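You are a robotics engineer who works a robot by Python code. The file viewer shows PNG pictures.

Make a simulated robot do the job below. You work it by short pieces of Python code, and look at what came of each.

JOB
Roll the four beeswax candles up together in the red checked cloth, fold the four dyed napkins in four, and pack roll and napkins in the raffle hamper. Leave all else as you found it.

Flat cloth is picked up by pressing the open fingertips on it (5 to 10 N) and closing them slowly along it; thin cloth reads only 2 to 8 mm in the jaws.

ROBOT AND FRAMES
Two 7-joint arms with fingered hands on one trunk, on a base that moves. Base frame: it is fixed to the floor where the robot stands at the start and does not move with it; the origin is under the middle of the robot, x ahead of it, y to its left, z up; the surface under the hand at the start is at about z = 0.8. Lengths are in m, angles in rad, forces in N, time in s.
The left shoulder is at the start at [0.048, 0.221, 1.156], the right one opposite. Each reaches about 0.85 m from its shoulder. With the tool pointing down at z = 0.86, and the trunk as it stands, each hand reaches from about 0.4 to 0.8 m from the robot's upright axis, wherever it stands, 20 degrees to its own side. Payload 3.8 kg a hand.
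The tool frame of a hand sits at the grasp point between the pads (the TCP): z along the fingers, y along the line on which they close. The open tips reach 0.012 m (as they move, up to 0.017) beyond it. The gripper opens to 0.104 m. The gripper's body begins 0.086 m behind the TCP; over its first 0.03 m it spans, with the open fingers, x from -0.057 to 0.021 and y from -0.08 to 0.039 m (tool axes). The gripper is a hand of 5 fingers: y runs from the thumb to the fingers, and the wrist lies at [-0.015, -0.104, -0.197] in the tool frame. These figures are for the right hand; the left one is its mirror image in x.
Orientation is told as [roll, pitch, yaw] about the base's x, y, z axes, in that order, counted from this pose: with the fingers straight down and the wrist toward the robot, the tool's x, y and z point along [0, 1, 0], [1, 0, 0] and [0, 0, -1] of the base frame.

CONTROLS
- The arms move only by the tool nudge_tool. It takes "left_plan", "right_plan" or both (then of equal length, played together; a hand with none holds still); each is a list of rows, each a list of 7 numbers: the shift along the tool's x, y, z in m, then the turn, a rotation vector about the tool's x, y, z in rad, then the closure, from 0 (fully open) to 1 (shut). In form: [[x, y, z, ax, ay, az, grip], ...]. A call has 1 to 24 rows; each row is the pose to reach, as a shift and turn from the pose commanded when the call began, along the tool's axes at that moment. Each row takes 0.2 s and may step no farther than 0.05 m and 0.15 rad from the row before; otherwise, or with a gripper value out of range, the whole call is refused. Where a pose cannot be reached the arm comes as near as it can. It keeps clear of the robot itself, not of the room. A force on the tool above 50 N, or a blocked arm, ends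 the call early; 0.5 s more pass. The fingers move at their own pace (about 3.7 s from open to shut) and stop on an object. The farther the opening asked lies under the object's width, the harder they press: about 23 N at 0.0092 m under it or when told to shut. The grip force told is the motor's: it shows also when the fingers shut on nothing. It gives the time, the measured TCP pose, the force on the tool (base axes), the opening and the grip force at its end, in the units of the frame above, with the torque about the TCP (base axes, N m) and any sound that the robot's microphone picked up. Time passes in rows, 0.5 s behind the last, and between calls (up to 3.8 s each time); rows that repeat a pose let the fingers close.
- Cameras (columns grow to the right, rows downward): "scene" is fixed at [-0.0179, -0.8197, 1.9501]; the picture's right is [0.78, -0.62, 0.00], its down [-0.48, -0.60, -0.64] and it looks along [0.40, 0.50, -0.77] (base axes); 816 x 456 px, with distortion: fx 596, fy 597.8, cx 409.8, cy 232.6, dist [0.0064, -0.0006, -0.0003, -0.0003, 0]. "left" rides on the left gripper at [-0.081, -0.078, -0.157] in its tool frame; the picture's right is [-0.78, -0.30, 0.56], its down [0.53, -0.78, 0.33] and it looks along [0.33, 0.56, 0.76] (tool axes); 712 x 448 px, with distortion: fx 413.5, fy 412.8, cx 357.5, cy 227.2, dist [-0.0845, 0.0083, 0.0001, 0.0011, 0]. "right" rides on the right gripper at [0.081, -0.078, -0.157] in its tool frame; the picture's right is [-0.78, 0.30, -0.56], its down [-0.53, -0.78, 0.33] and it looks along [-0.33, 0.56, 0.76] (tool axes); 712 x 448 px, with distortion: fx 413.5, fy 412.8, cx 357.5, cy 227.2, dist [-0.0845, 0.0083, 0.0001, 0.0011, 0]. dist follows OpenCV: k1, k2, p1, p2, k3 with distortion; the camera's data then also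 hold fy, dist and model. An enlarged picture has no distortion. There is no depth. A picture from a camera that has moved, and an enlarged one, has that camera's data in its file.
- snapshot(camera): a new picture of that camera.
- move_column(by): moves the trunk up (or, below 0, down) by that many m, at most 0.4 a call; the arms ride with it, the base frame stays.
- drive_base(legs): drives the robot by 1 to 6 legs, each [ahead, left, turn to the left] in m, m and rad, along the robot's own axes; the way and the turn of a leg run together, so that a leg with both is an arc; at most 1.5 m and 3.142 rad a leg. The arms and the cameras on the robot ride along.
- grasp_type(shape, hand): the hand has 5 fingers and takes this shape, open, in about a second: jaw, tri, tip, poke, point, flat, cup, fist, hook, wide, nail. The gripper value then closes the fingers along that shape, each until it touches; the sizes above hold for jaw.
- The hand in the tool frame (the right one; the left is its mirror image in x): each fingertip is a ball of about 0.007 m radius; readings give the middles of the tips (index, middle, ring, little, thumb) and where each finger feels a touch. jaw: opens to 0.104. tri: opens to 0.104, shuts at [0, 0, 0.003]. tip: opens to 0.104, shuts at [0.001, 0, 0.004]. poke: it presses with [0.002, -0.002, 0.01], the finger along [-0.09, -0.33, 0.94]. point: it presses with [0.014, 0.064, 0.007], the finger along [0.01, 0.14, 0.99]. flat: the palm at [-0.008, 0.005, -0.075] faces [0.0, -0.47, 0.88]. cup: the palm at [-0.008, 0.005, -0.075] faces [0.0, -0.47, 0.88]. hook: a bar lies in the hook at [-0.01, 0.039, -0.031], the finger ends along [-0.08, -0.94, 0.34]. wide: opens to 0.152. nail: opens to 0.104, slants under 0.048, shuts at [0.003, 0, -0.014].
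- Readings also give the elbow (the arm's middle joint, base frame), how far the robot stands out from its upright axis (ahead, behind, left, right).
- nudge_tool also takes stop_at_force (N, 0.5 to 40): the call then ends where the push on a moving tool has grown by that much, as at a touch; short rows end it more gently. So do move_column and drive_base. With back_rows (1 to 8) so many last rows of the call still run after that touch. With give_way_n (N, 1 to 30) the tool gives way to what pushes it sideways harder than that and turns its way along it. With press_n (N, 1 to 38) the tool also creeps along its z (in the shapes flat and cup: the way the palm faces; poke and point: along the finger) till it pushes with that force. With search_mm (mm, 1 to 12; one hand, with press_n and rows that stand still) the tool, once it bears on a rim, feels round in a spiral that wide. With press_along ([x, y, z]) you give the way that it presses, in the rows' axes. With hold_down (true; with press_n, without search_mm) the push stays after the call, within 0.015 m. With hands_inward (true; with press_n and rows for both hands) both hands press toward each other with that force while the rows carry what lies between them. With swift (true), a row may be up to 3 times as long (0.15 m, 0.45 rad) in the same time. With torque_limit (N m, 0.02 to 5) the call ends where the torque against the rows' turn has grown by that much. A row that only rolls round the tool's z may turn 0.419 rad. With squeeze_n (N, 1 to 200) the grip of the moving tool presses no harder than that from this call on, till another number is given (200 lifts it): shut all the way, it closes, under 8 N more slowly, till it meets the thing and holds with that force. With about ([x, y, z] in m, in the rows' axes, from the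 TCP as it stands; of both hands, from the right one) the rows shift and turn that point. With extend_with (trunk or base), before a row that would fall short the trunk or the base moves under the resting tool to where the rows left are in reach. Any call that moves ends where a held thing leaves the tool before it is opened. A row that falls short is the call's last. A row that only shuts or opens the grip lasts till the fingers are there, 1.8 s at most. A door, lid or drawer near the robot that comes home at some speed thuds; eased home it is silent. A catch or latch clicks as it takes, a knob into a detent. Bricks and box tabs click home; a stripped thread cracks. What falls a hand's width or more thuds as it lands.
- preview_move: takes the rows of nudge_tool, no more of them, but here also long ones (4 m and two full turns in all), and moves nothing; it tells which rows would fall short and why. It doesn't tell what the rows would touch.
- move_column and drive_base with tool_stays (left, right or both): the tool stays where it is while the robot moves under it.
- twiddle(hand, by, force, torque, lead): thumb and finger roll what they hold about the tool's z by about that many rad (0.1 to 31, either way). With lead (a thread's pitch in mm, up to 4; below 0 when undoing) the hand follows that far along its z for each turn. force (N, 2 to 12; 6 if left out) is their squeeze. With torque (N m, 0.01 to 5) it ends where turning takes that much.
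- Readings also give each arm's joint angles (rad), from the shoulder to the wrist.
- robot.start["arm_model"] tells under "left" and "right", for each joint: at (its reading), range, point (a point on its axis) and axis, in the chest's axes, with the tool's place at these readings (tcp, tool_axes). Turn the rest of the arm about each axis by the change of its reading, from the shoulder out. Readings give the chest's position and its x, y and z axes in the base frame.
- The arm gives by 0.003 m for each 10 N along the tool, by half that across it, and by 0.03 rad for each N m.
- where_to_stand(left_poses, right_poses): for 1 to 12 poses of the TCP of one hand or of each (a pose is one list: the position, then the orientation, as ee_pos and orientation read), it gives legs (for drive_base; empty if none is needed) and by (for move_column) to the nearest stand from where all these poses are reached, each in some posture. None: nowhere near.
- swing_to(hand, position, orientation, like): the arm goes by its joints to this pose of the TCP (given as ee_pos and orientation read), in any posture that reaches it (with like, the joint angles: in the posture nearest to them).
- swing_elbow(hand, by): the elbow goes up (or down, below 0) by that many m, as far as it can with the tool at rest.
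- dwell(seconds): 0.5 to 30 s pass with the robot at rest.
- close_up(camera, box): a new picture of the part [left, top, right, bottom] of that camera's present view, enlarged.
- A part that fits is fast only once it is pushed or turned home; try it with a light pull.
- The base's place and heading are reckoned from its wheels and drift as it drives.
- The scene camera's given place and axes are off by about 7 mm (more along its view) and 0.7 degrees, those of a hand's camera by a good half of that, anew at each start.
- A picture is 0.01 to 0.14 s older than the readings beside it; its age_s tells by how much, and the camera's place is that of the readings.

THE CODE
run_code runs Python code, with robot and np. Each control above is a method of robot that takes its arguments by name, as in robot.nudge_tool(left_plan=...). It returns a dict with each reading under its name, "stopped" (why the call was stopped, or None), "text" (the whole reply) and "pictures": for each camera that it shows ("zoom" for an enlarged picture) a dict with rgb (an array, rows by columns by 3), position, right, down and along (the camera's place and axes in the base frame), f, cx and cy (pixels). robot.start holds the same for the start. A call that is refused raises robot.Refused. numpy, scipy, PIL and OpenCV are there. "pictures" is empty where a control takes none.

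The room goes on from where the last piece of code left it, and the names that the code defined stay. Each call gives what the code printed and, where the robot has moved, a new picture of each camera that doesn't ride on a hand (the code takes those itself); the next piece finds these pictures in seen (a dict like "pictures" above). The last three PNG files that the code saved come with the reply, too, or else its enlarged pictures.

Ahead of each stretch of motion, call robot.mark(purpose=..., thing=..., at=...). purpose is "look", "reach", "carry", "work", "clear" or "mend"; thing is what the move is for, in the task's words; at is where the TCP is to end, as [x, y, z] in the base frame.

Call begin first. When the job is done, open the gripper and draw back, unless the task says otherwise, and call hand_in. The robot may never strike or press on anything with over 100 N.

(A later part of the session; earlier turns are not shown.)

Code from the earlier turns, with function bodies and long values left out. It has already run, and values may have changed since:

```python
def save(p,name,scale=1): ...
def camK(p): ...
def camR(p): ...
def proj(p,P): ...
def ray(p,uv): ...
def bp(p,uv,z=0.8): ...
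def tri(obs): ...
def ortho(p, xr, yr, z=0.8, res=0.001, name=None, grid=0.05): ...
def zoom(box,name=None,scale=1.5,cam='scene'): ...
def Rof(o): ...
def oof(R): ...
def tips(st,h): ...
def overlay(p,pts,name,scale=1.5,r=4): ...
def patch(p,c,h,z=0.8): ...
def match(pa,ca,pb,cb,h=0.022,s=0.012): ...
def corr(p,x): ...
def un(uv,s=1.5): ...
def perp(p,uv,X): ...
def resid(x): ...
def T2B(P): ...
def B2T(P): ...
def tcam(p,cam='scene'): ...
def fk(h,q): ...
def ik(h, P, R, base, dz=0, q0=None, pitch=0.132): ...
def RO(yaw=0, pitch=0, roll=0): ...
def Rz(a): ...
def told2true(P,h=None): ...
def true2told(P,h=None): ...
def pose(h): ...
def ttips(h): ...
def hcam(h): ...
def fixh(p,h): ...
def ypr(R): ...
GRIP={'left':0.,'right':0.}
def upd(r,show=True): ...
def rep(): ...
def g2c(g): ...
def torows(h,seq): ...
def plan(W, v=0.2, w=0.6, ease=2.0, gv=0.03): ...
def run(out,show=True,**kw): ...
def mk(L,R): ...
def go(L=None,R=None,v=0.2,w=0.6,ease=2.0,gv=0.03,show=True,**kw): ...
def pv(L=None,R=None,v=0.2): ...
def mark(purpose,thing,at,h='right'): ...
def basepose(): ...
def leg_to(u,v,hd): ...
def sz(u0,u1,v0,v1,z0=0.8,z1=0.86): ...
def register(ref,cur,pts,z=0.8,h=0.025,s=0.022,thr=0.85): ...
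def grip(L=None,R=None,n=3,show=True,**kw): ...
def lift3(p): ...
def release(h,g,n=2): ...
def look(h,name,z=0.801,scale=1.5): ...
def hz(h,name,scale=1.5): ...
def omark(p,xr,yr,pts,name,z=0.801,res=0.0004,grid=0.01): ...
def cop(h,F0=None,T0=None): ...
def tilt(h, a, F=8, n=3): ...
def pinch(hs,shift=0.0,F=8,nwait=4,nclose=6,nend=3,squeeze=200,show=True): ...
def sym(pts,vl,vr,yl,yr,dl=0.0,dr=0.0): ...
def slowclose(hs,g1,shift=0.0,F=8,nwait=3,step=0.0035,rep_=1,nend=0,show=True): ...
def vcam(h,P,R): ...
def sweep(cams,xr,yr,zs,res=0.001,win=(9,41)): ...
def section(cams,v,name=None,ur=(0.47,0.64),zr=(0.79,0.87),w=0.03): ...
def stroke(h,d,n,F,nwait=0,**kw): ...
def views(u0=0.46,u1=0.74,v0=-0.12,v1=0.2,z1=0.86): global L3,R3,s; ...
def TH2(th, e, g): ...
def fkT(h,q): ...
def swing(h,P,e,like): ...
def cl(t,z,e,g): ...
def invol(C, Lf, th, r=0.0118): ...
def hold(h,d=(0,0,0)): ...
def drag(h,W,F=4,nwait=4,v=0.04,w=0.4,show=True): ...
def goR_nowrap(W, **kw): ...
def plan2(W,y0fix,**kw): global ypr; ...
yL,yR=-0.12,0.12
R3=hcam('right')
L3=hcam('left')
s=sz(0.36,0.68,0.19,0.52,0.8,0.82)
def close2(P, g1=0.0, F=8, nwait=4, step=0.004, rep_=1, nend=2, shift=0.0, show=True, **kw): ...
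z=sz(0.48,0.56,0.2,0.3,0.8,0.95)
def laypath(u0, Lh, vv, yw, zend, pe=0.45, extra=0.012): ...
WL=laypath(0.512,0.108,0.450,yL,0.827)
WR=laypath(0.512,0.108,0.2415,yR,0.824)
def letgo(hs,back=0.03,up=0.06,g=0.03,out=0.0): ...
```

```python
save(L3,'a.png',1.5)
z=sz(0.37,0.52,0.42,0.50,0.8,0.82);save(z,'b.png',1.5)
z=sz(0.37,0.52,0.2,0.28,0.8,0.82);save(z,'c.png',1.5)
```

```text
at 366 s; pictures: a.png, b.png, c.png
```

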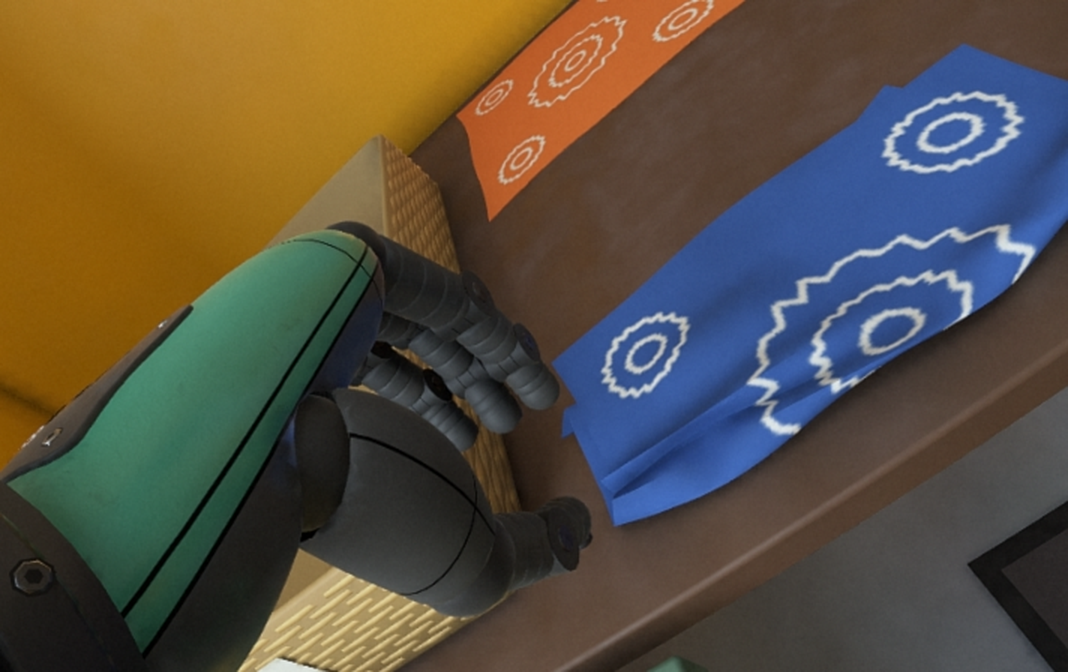

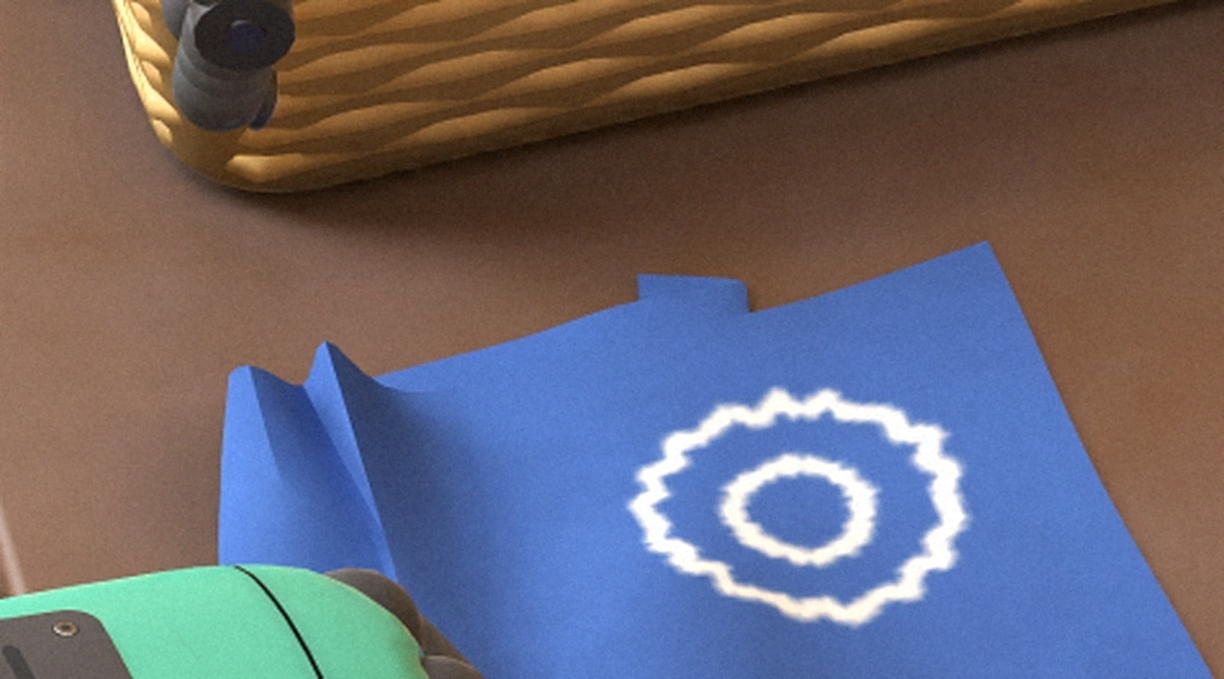

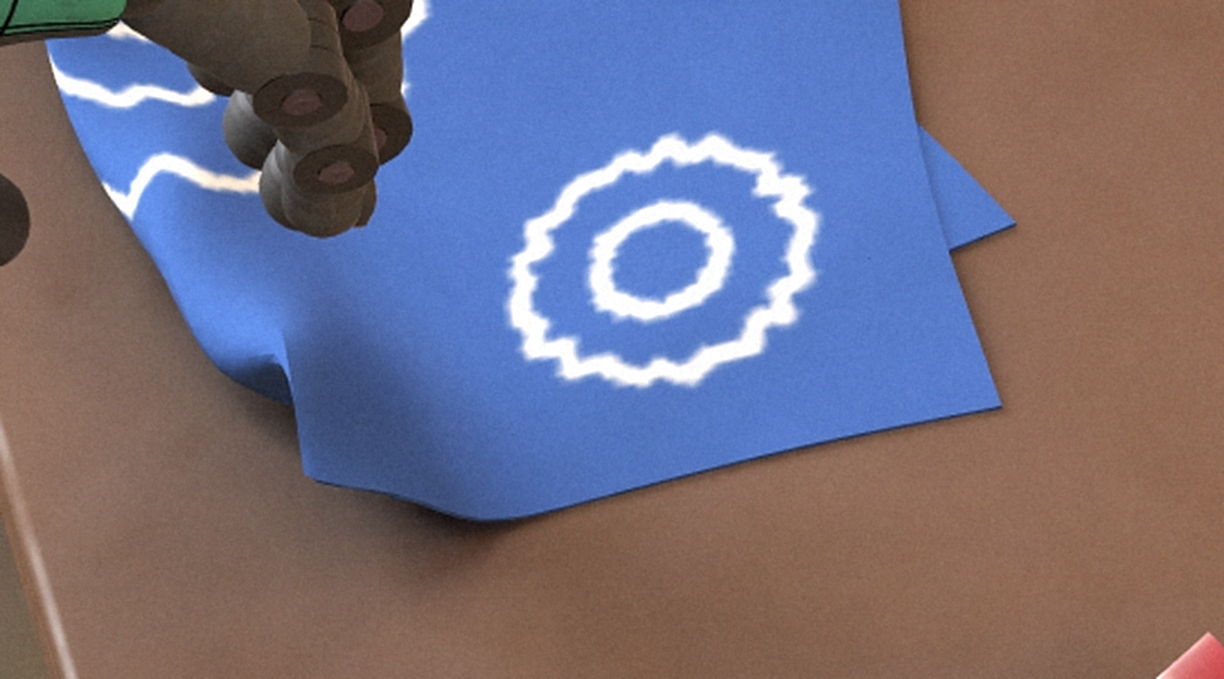

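```python
def drag2(L=None,R=None,F=4,nwait=4,v=0.05,w=0.4,ease=1.5,show=True):
    W=mk(L,R);out=plan(W,v,w,ease);N=len(next(iter(out.values())));i=0;first=True
    while i<N:
        nw=nwait if first else 0;n=min(N-i,24-nw)
        if N-i>n: n=int(np.ceil((N-i)/np.ceil((N-i)/(24-nw))))
        a={}
        for h,sq in out.items():
            p,Rm=pose(h);seg=[(np.r_[q[:2],q[2]-(sq[i-1][0][2] if i else p[2])+p[2]],R_,c) for q,R_,c in sq[i:i+n]]
            a[h+'_plan']=[[0,0,0,0,0,0,GRIP[h]]]*nw+torows(h,seg);GRIP[h]=seg[-1][2]
        r=upd(robot.nudge_tool(**a,press_n=F,press_along=list(map(float,Rm.T@np.array([0,0,-1.])))),show and i+n>=N)
        i+=n;first=False
        if r['stopped']: rep();break
    return r
def FT(h,f,e,g):
    # TCP for the midpoint of index and middle fingertip centres at f
    return np.array(f,float)-RO(*np.r_[e,0,0][:3])@np.array([(-0.0027 if h=='right' else 0.0027),g/2+0.0075,0.004])
dL=(-0.1,-0.14,0);dR=(0.1,-0.14,0)
mark('mend','blue napkin',(0.46,0.23,0.814))
PL=FT('left',(0.489,0.452,0.817),dL,0.03);PR=FT('right',(0.483,0.229,0.814),dR,0.03)
go(L=[(PL+[-0.03,0,0.045],(-0.1,0.0),0.03),(PL+[0,0,0.012],dL,0.03),(PL,dL,0.03)],R=[(PR+[-0.03,0,0.045],(0.1,0.0),0.03),(PR+[0,0,0.012],dR,0.03),(PR,dR,0.03)],v=[0.15,0.1,0.05])
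L3=hcam('left');R3=hcam('right')
omark(L3,(0.40,0.54),(0.36,0.52),ttips('left'),'a.png',z=0.802,res=0.00025)
omark(R3,(0.40,0.54),(0.18,0.34),ttips('right'),'b.png',z=0.802,res=0.00025)
```

```text
t 367.6 stopped None
  left [0.4677 0.4514 0.8228] ypr [-0.097 -0.141 -0.   ] F [0.5 0.5 0.7] gap 0.0307 gf 0.0
  right [0.4622 0.2297 0.8205] ypr [ 0.1   -0.141 -0.003] F [-0.2  0.5 -0.1] gap 0.0283 gf 0.0
  | left joints allow a turn about the tool's z of: [3.142, -2.618] | right joints allow a turn about the tool's z of: [1.047, -2.094]
at 368 s; pictures: scene, a.png, b.png
```

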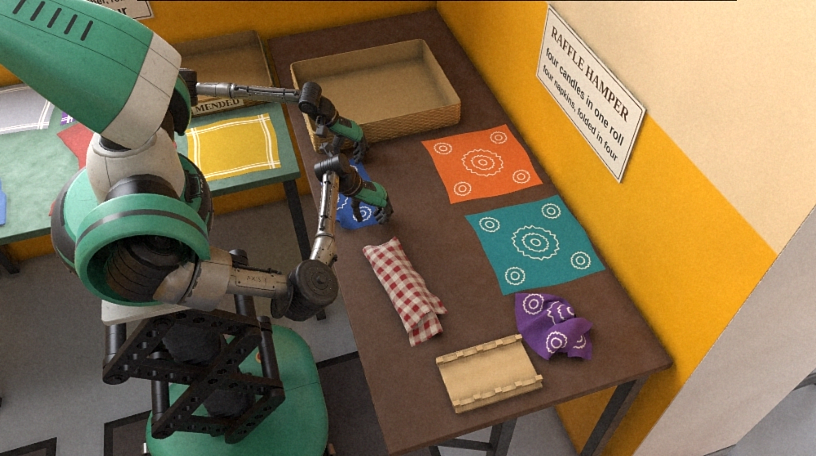

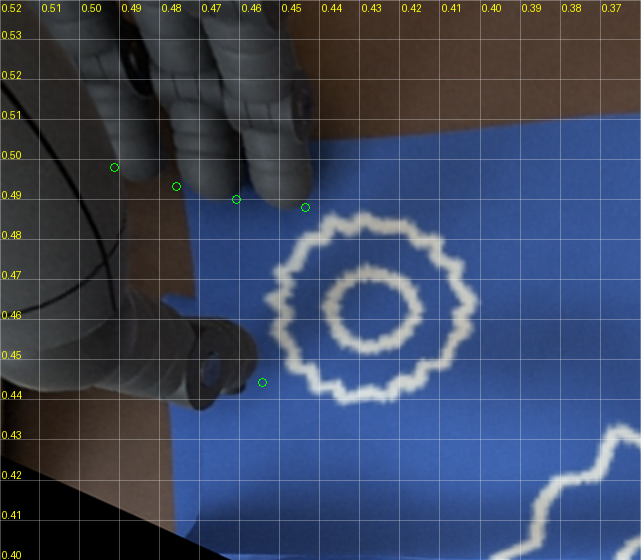

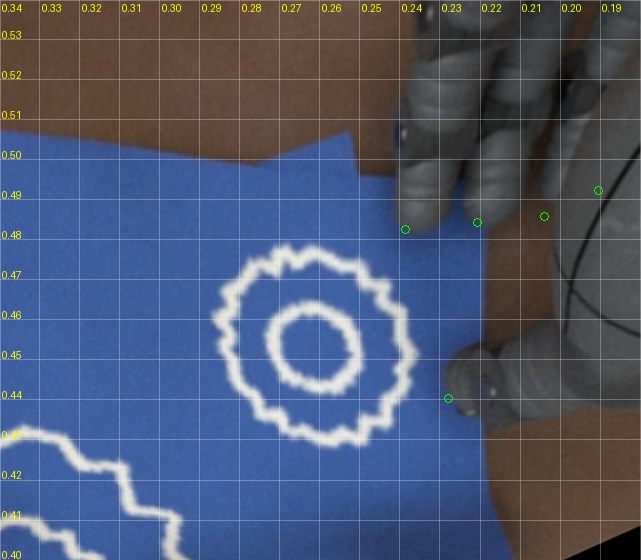

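```python
pl=pose('left')[0];pr=pose('right')[0]
drag2(L=[((0.337,pl[1],pl[2]),dL)],R=[((0.336,pr[1]-0.002,pr[2]),dR)],F=4,nwait=5,v=0.05)
views(0.28,0.5,0.18,0.52,0.82)
```

```text
t 371.9 stopped None
  left [0.3367 0.4507 0.8176] ypr [-0.099 -0.134 -0.   ] F [1.6 0.6 5.2] gap 0.0305 gf 0.0
  right [0.3362 0.2281 0.815 ] ypr [ 0.1   -0.134  0.005] F [ 0.7 -0.7  4.8] gap 0.0295 gf 0.0
  | left joints allow a turn about the tool's z of: [3.316, -1.396] | right joints allow a turn about the tool's z of: [1.745, -3.665]
at 373 s; pictures: scene, a.png, b.png, c.png
```

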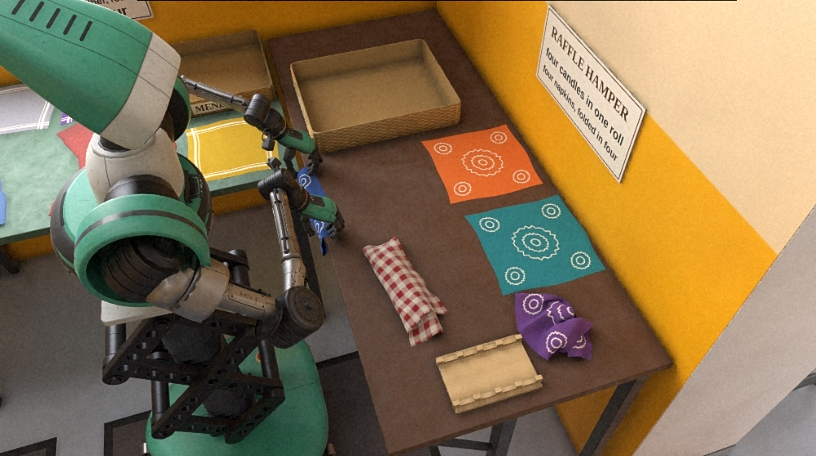

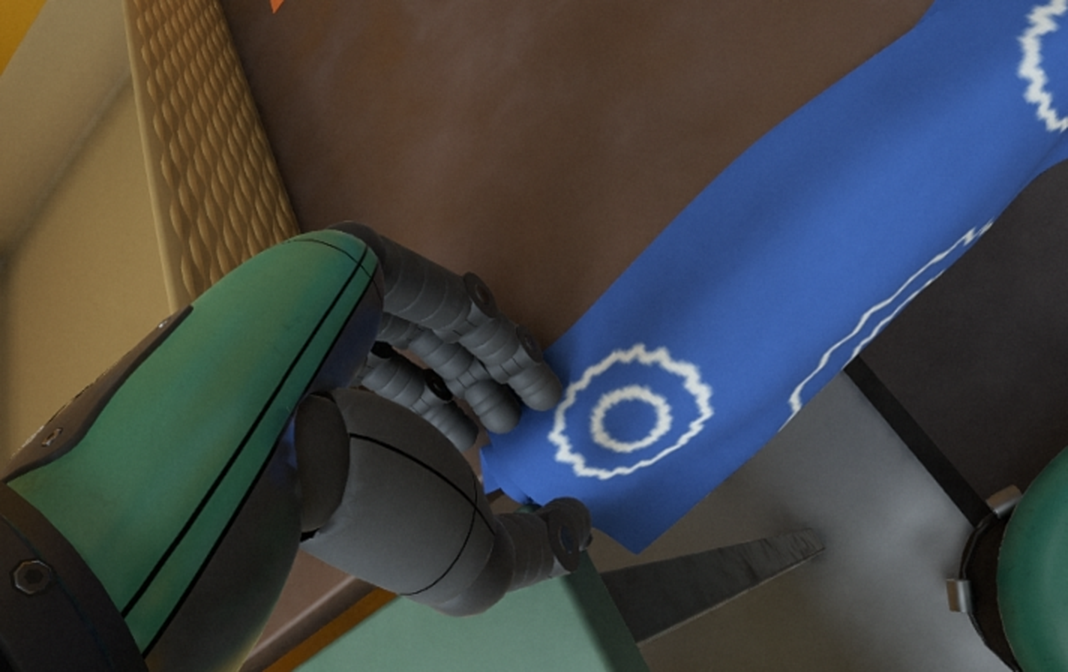

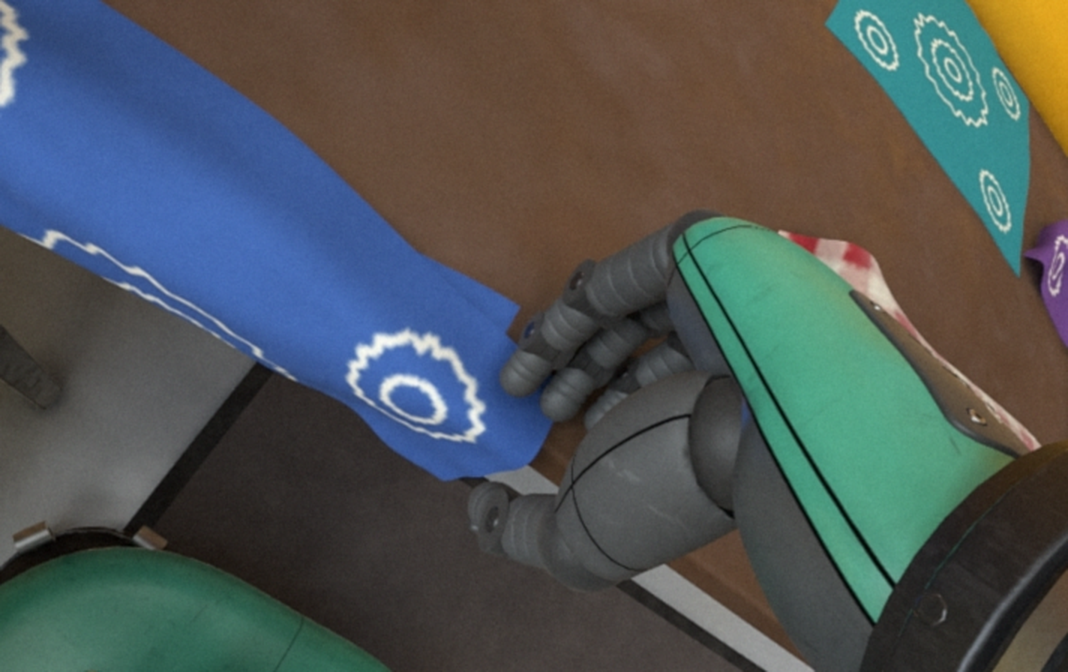

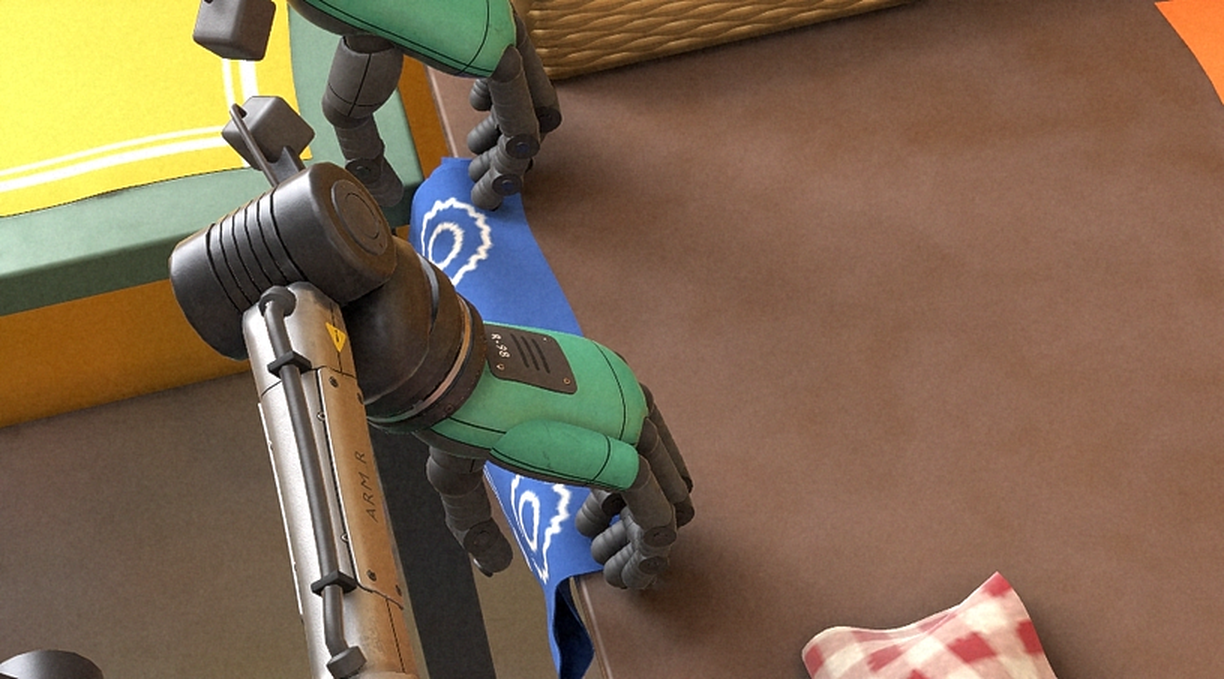

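```python
hz('left','a.png');hz('right','b.png')
z=sz(0.30,0.40,0.18,0.30,0.68,0.81);save(z,'c.png',1.5)
print(np.round([bp(R3,un(q),0.802) for q in[(520,305),(505,333),(420,252)]],3),np.round([bp(L3,un(q),0.802) for q in[(483,447),(485,492),(548,348)]],3))
```

```text
[[0.383 0.248 0.802]
 [0.37  0.247 0.802]
 [0.374 0.287 0.802]] [[0.358 0.476 0.802]
 [0.344 0.483 0.802]
 [0.372 0.436 0.802]]
at 373 s; pictures: a.png, b.png, c.png
```

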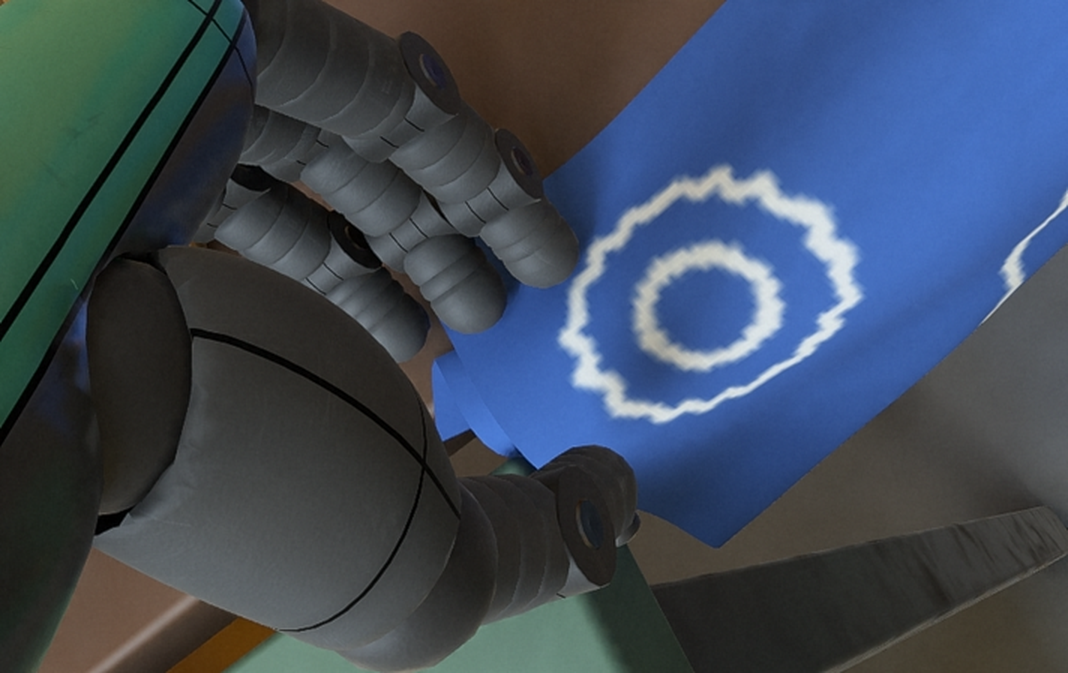

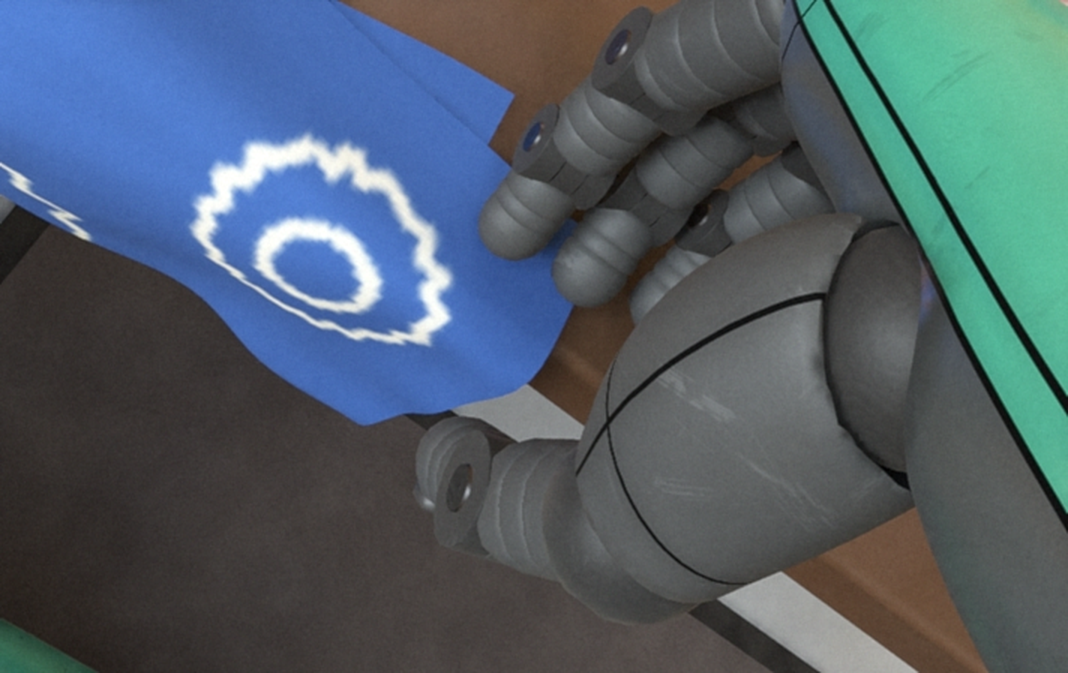

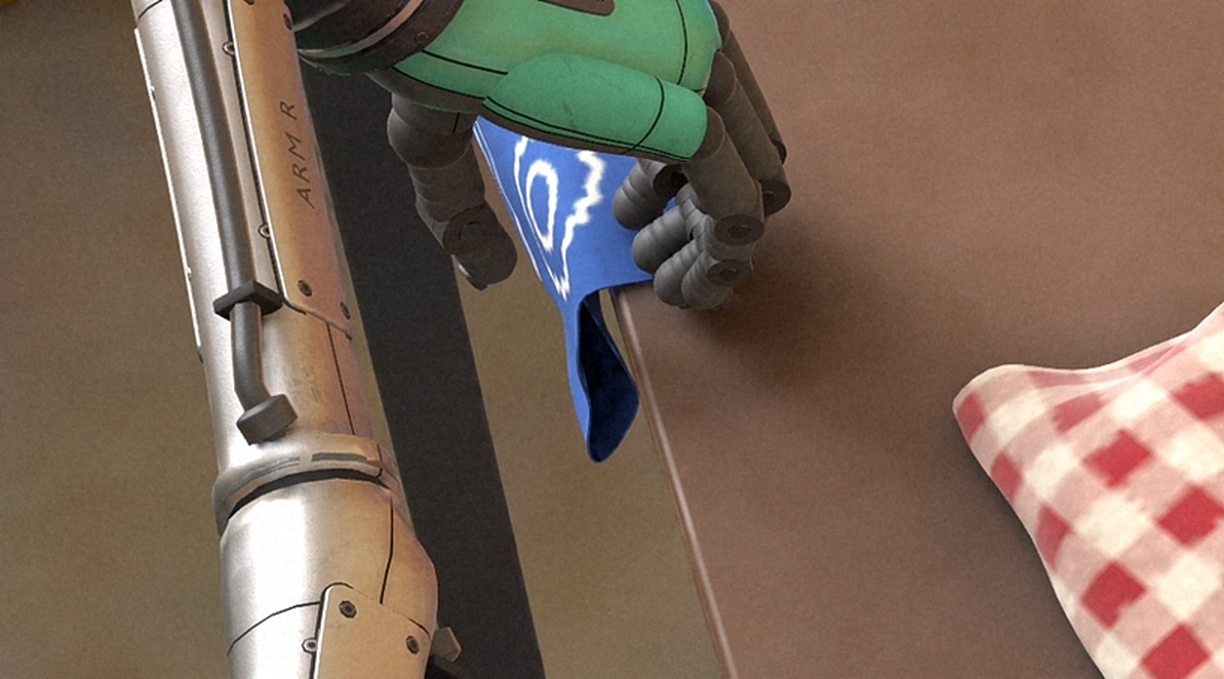

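```python
zg=sz(0.1,0.36,0.42,0.6,0.74,0.8);save(zg,'a.png',1.5)
save(L3,'b.png',1.5)
def plane(p,a,b):
    n=np.cross(ray(p,a),ray(p,b));n/=np.linalg.norm(n);return n,n@np.array(p['position'])
for z_ in(0.72,0.74,0.76,0.78,0.80):
    print(z_,np.round([bp(L3,un(q),z_) for q in[(572,575),(598,672),(600,572),(643,672)]],3)[:,:2].tolist())
```

```text
0.72 [[0.319, 0.51], [0.278, 0.521], [0.313, 0.497], [0.27, 0.502]]
0.74 [[0.315, 0.5], [0.278, 0.51], [0.31, 0.488], [0.27, 0.492]]
0.76 [[0.312, 0.49], [0.278, 0.499], [0.307, 0.479], [0.27, 0.482]]
0.78 [[0.308, 0.479], [0.277, 0.487], [0.304, 0.469], [0.27, 0.473]]
0.8 [[0.305, 0.469], [0.277, 0.476], [0.301, 0.46], [0.271, 0.463]]
at 373 s; pictures: a.png, b.png
```

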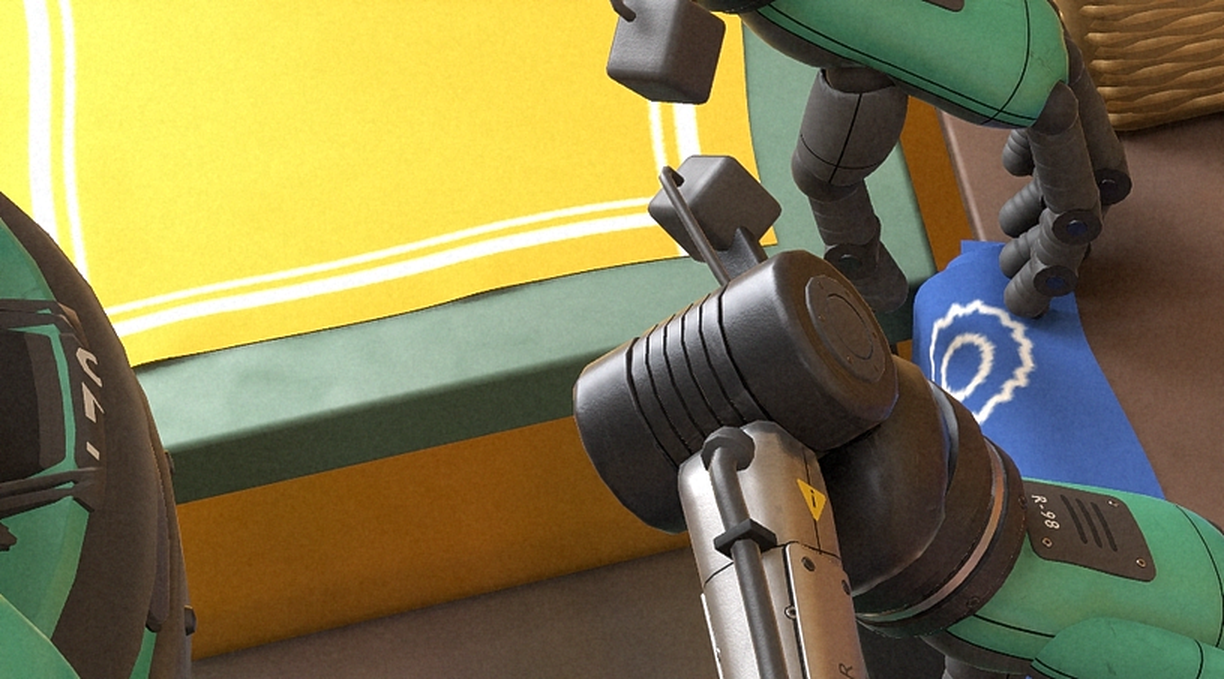

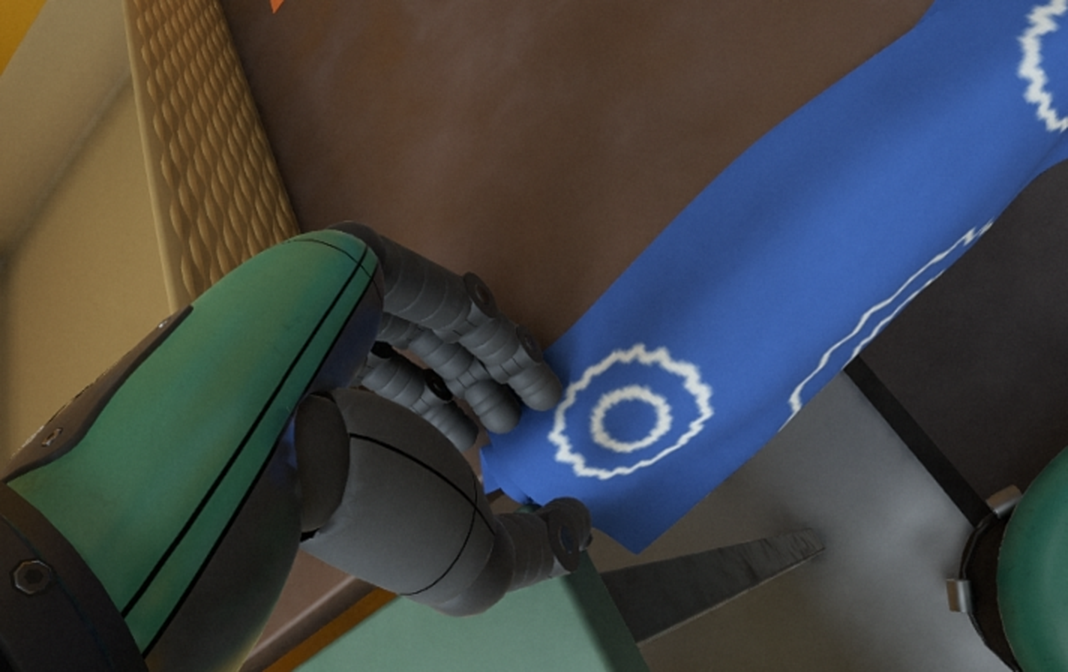

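```python
pl=pose('left')[0];pr=pose('right')[0]
mark('mend','blue napkin',pr+[0.076,-0.015,0])
drag2(L=[(pl+[0.073,-0.014,0],dL)],R=[(pr+[0.073,-0.016,0],dR)],F=4,nwait=0,v=0.05)
views(0.28,0.58,-0.2,0.5,0.82)
ortho(s,(0.28,0.6),(-0.36,0.52),z=0.812,res=0.0008,name='d.png',grid=0.02)
```

```text
t 376.0 stopped None
  left [0.4093 0.4362 0.8185] ypr [-0.098 -0.143 -0.   ] F [-0.1 -1.   5.1] gap 0.0312 gf 0.0
  right [0.4077 0.2126 0.8151] ypr [ 0.105 -0.14   0.002] F [-1.3  2.1  6. ] gap 0.0288 gf 0.0
  | left joints allow a turn about the tool's z of: [3.316, -1.396] | right joints allow a turn about the tool's z of: [0.873, -2.618]
at 376 s; pictures: scene, b.png, c.png, d.png
```

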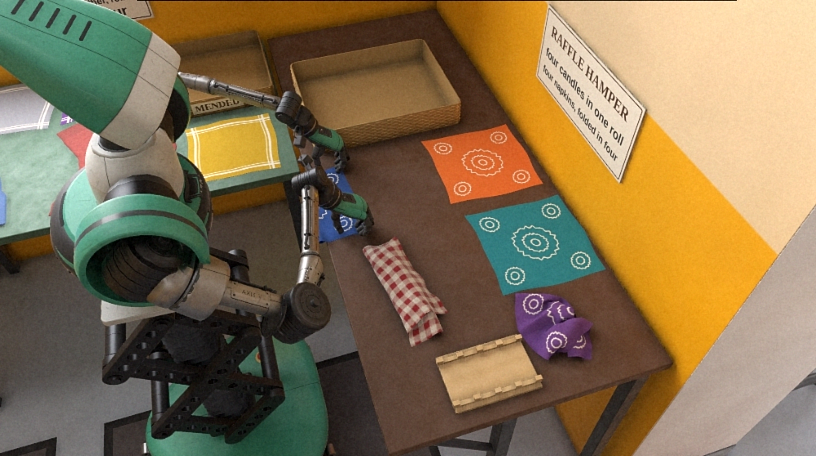

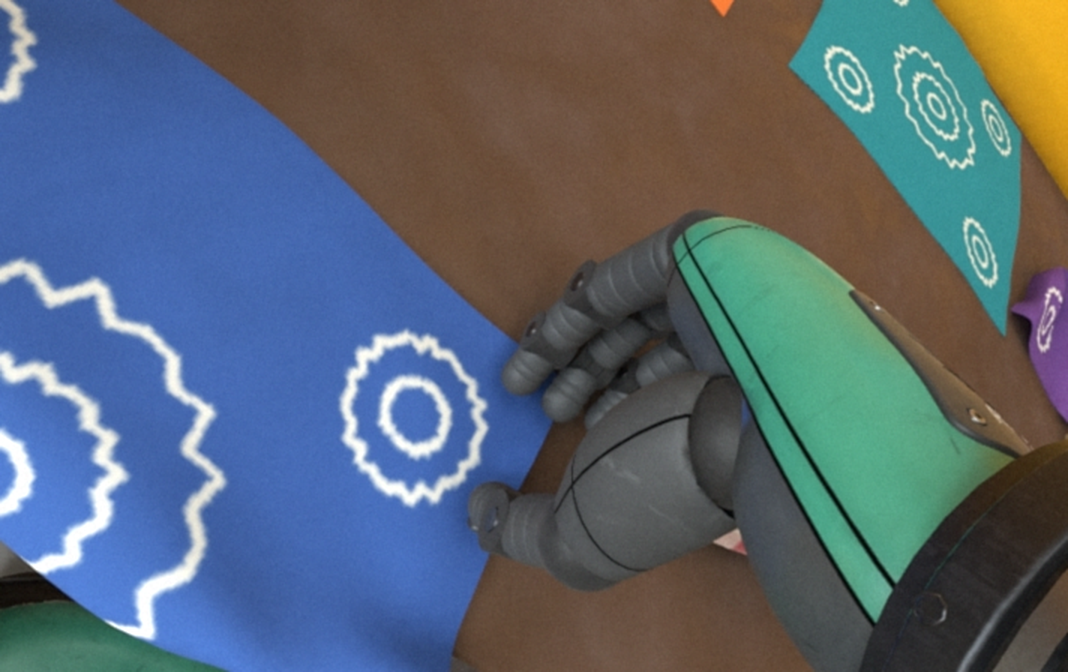

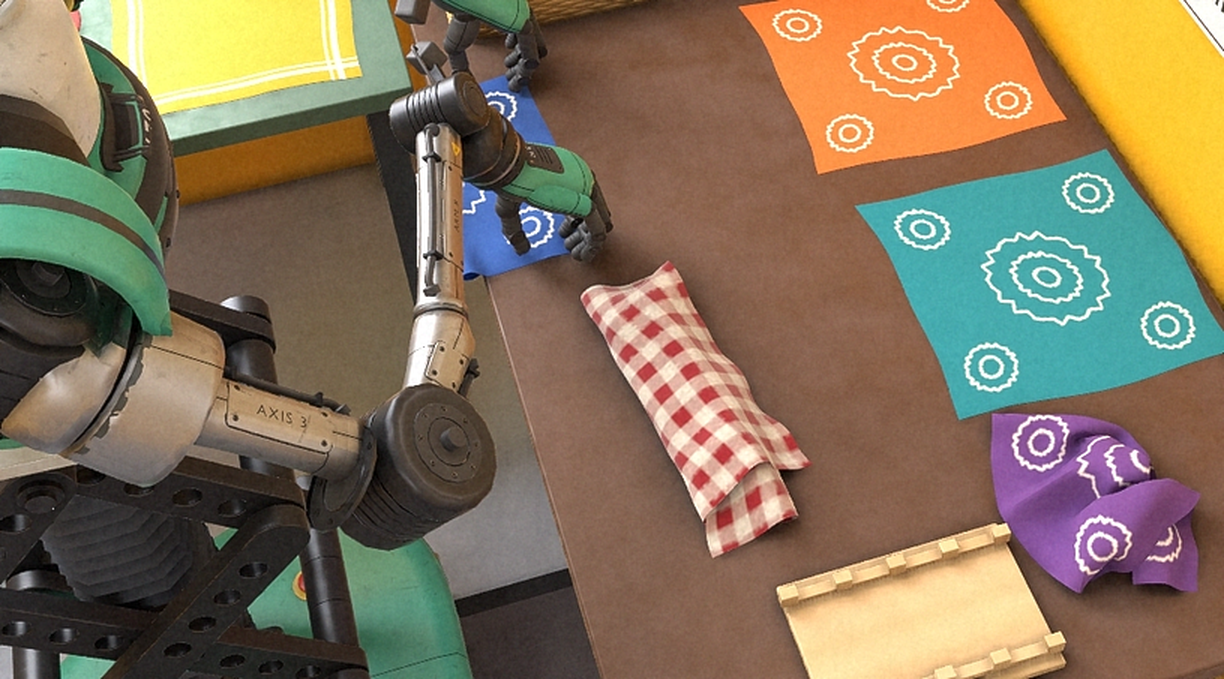

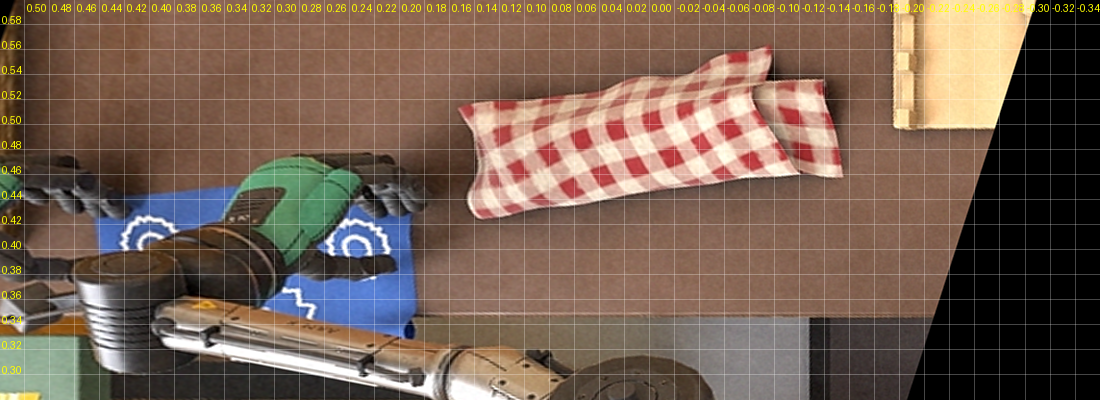

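```python
z=sz(0.29,0.46,0.16,0.26,0.66,0.81);save(z,'a.png',1.5);save(L3,'b.png',1.5)
ortho(R3,(0.28,0.48),(0.16,0.48),z=0.802,res=0.0004,name='c.png',grid=0.02)
```

```text
at 376 s; pictures: a.png, b.png, c.png
```

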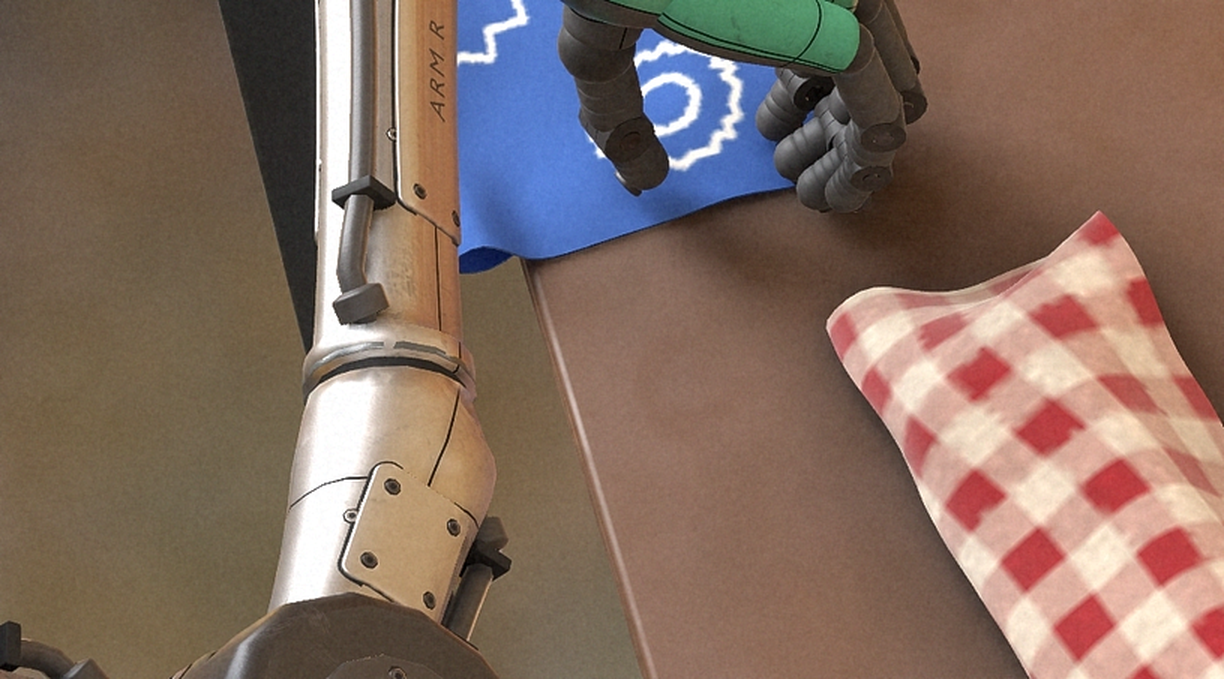

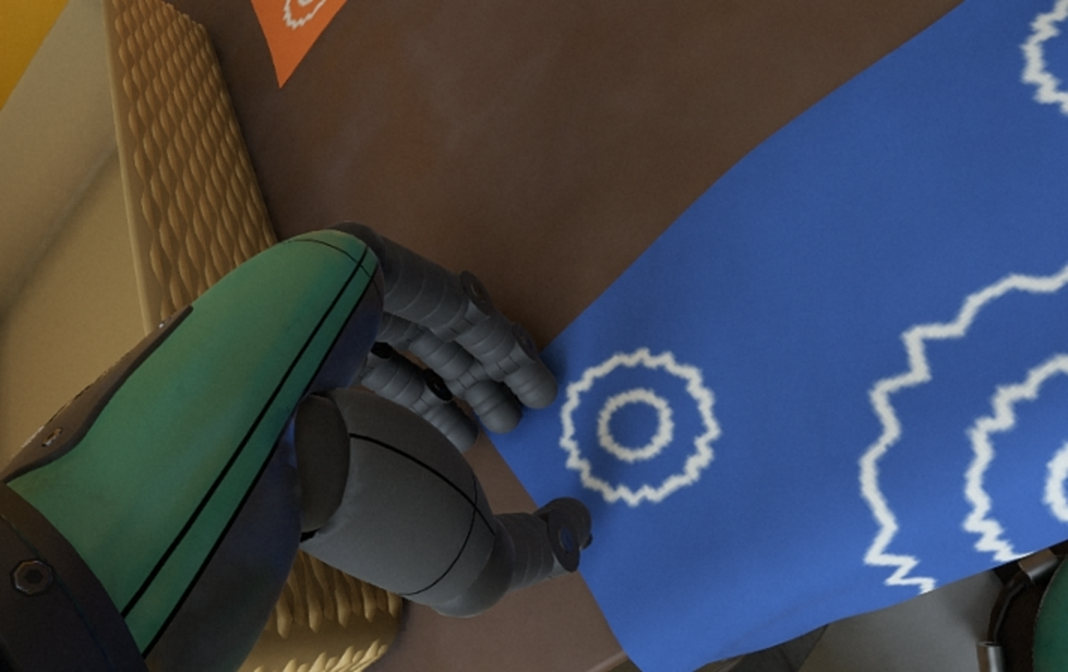

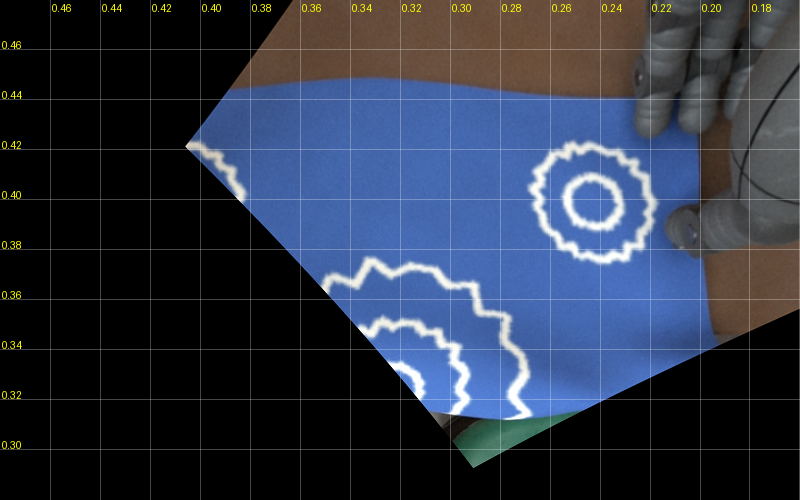

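```python
pl=pose('left')[0];pr=pose('right')[0]
mark('mend','blue napkin',(0.333,pr[1]-0.02,0.815))
drag2(L=[((0.334,pl[1]-0.02,pl[2]),dL)],R=[((0.332,pr[1]-0.02,pr[2]),dR)],F=4,nwait=0,v=0.09)
print(np.round(ttips('left')[:2],3),np.round(ttips('right')[:2],3))
L3=hcam('left');R3=hcam('right');save(L3,'a.png',1.5);save(R3,'b.png',1.5)
z=sz(0.29,0.40,0.14,0.30,0.56,0.81);save(z,'c.png',1.5)
```

```text
t 377.7 stopped None
  left [0.3335 0.4175 0.8174] ypr [-0.106 -0.142  0.002] F [0.6 0.4 0.9] gap 0.0315 gf 0.0
  right [0.3332 0.1923 0.8152] ypr [ 0.094 -0.14  -0.004] F [0.8 0.7 4.1] gap 0.0295 gf 0.0
  | left joints allow a turn about the tool's z of: [2.793, -1.222] | right joints allow a turn about the tool's z of: [0.524, -4.189]
[[0.353 0.41  0.81 ]
 [0.356 0.427 0.81 ]] [[0.353 0.2   0.809]
 [0.355 0.183 0.809]]
at 379 s; pictures: scene, a.png, b.png, c.png
```

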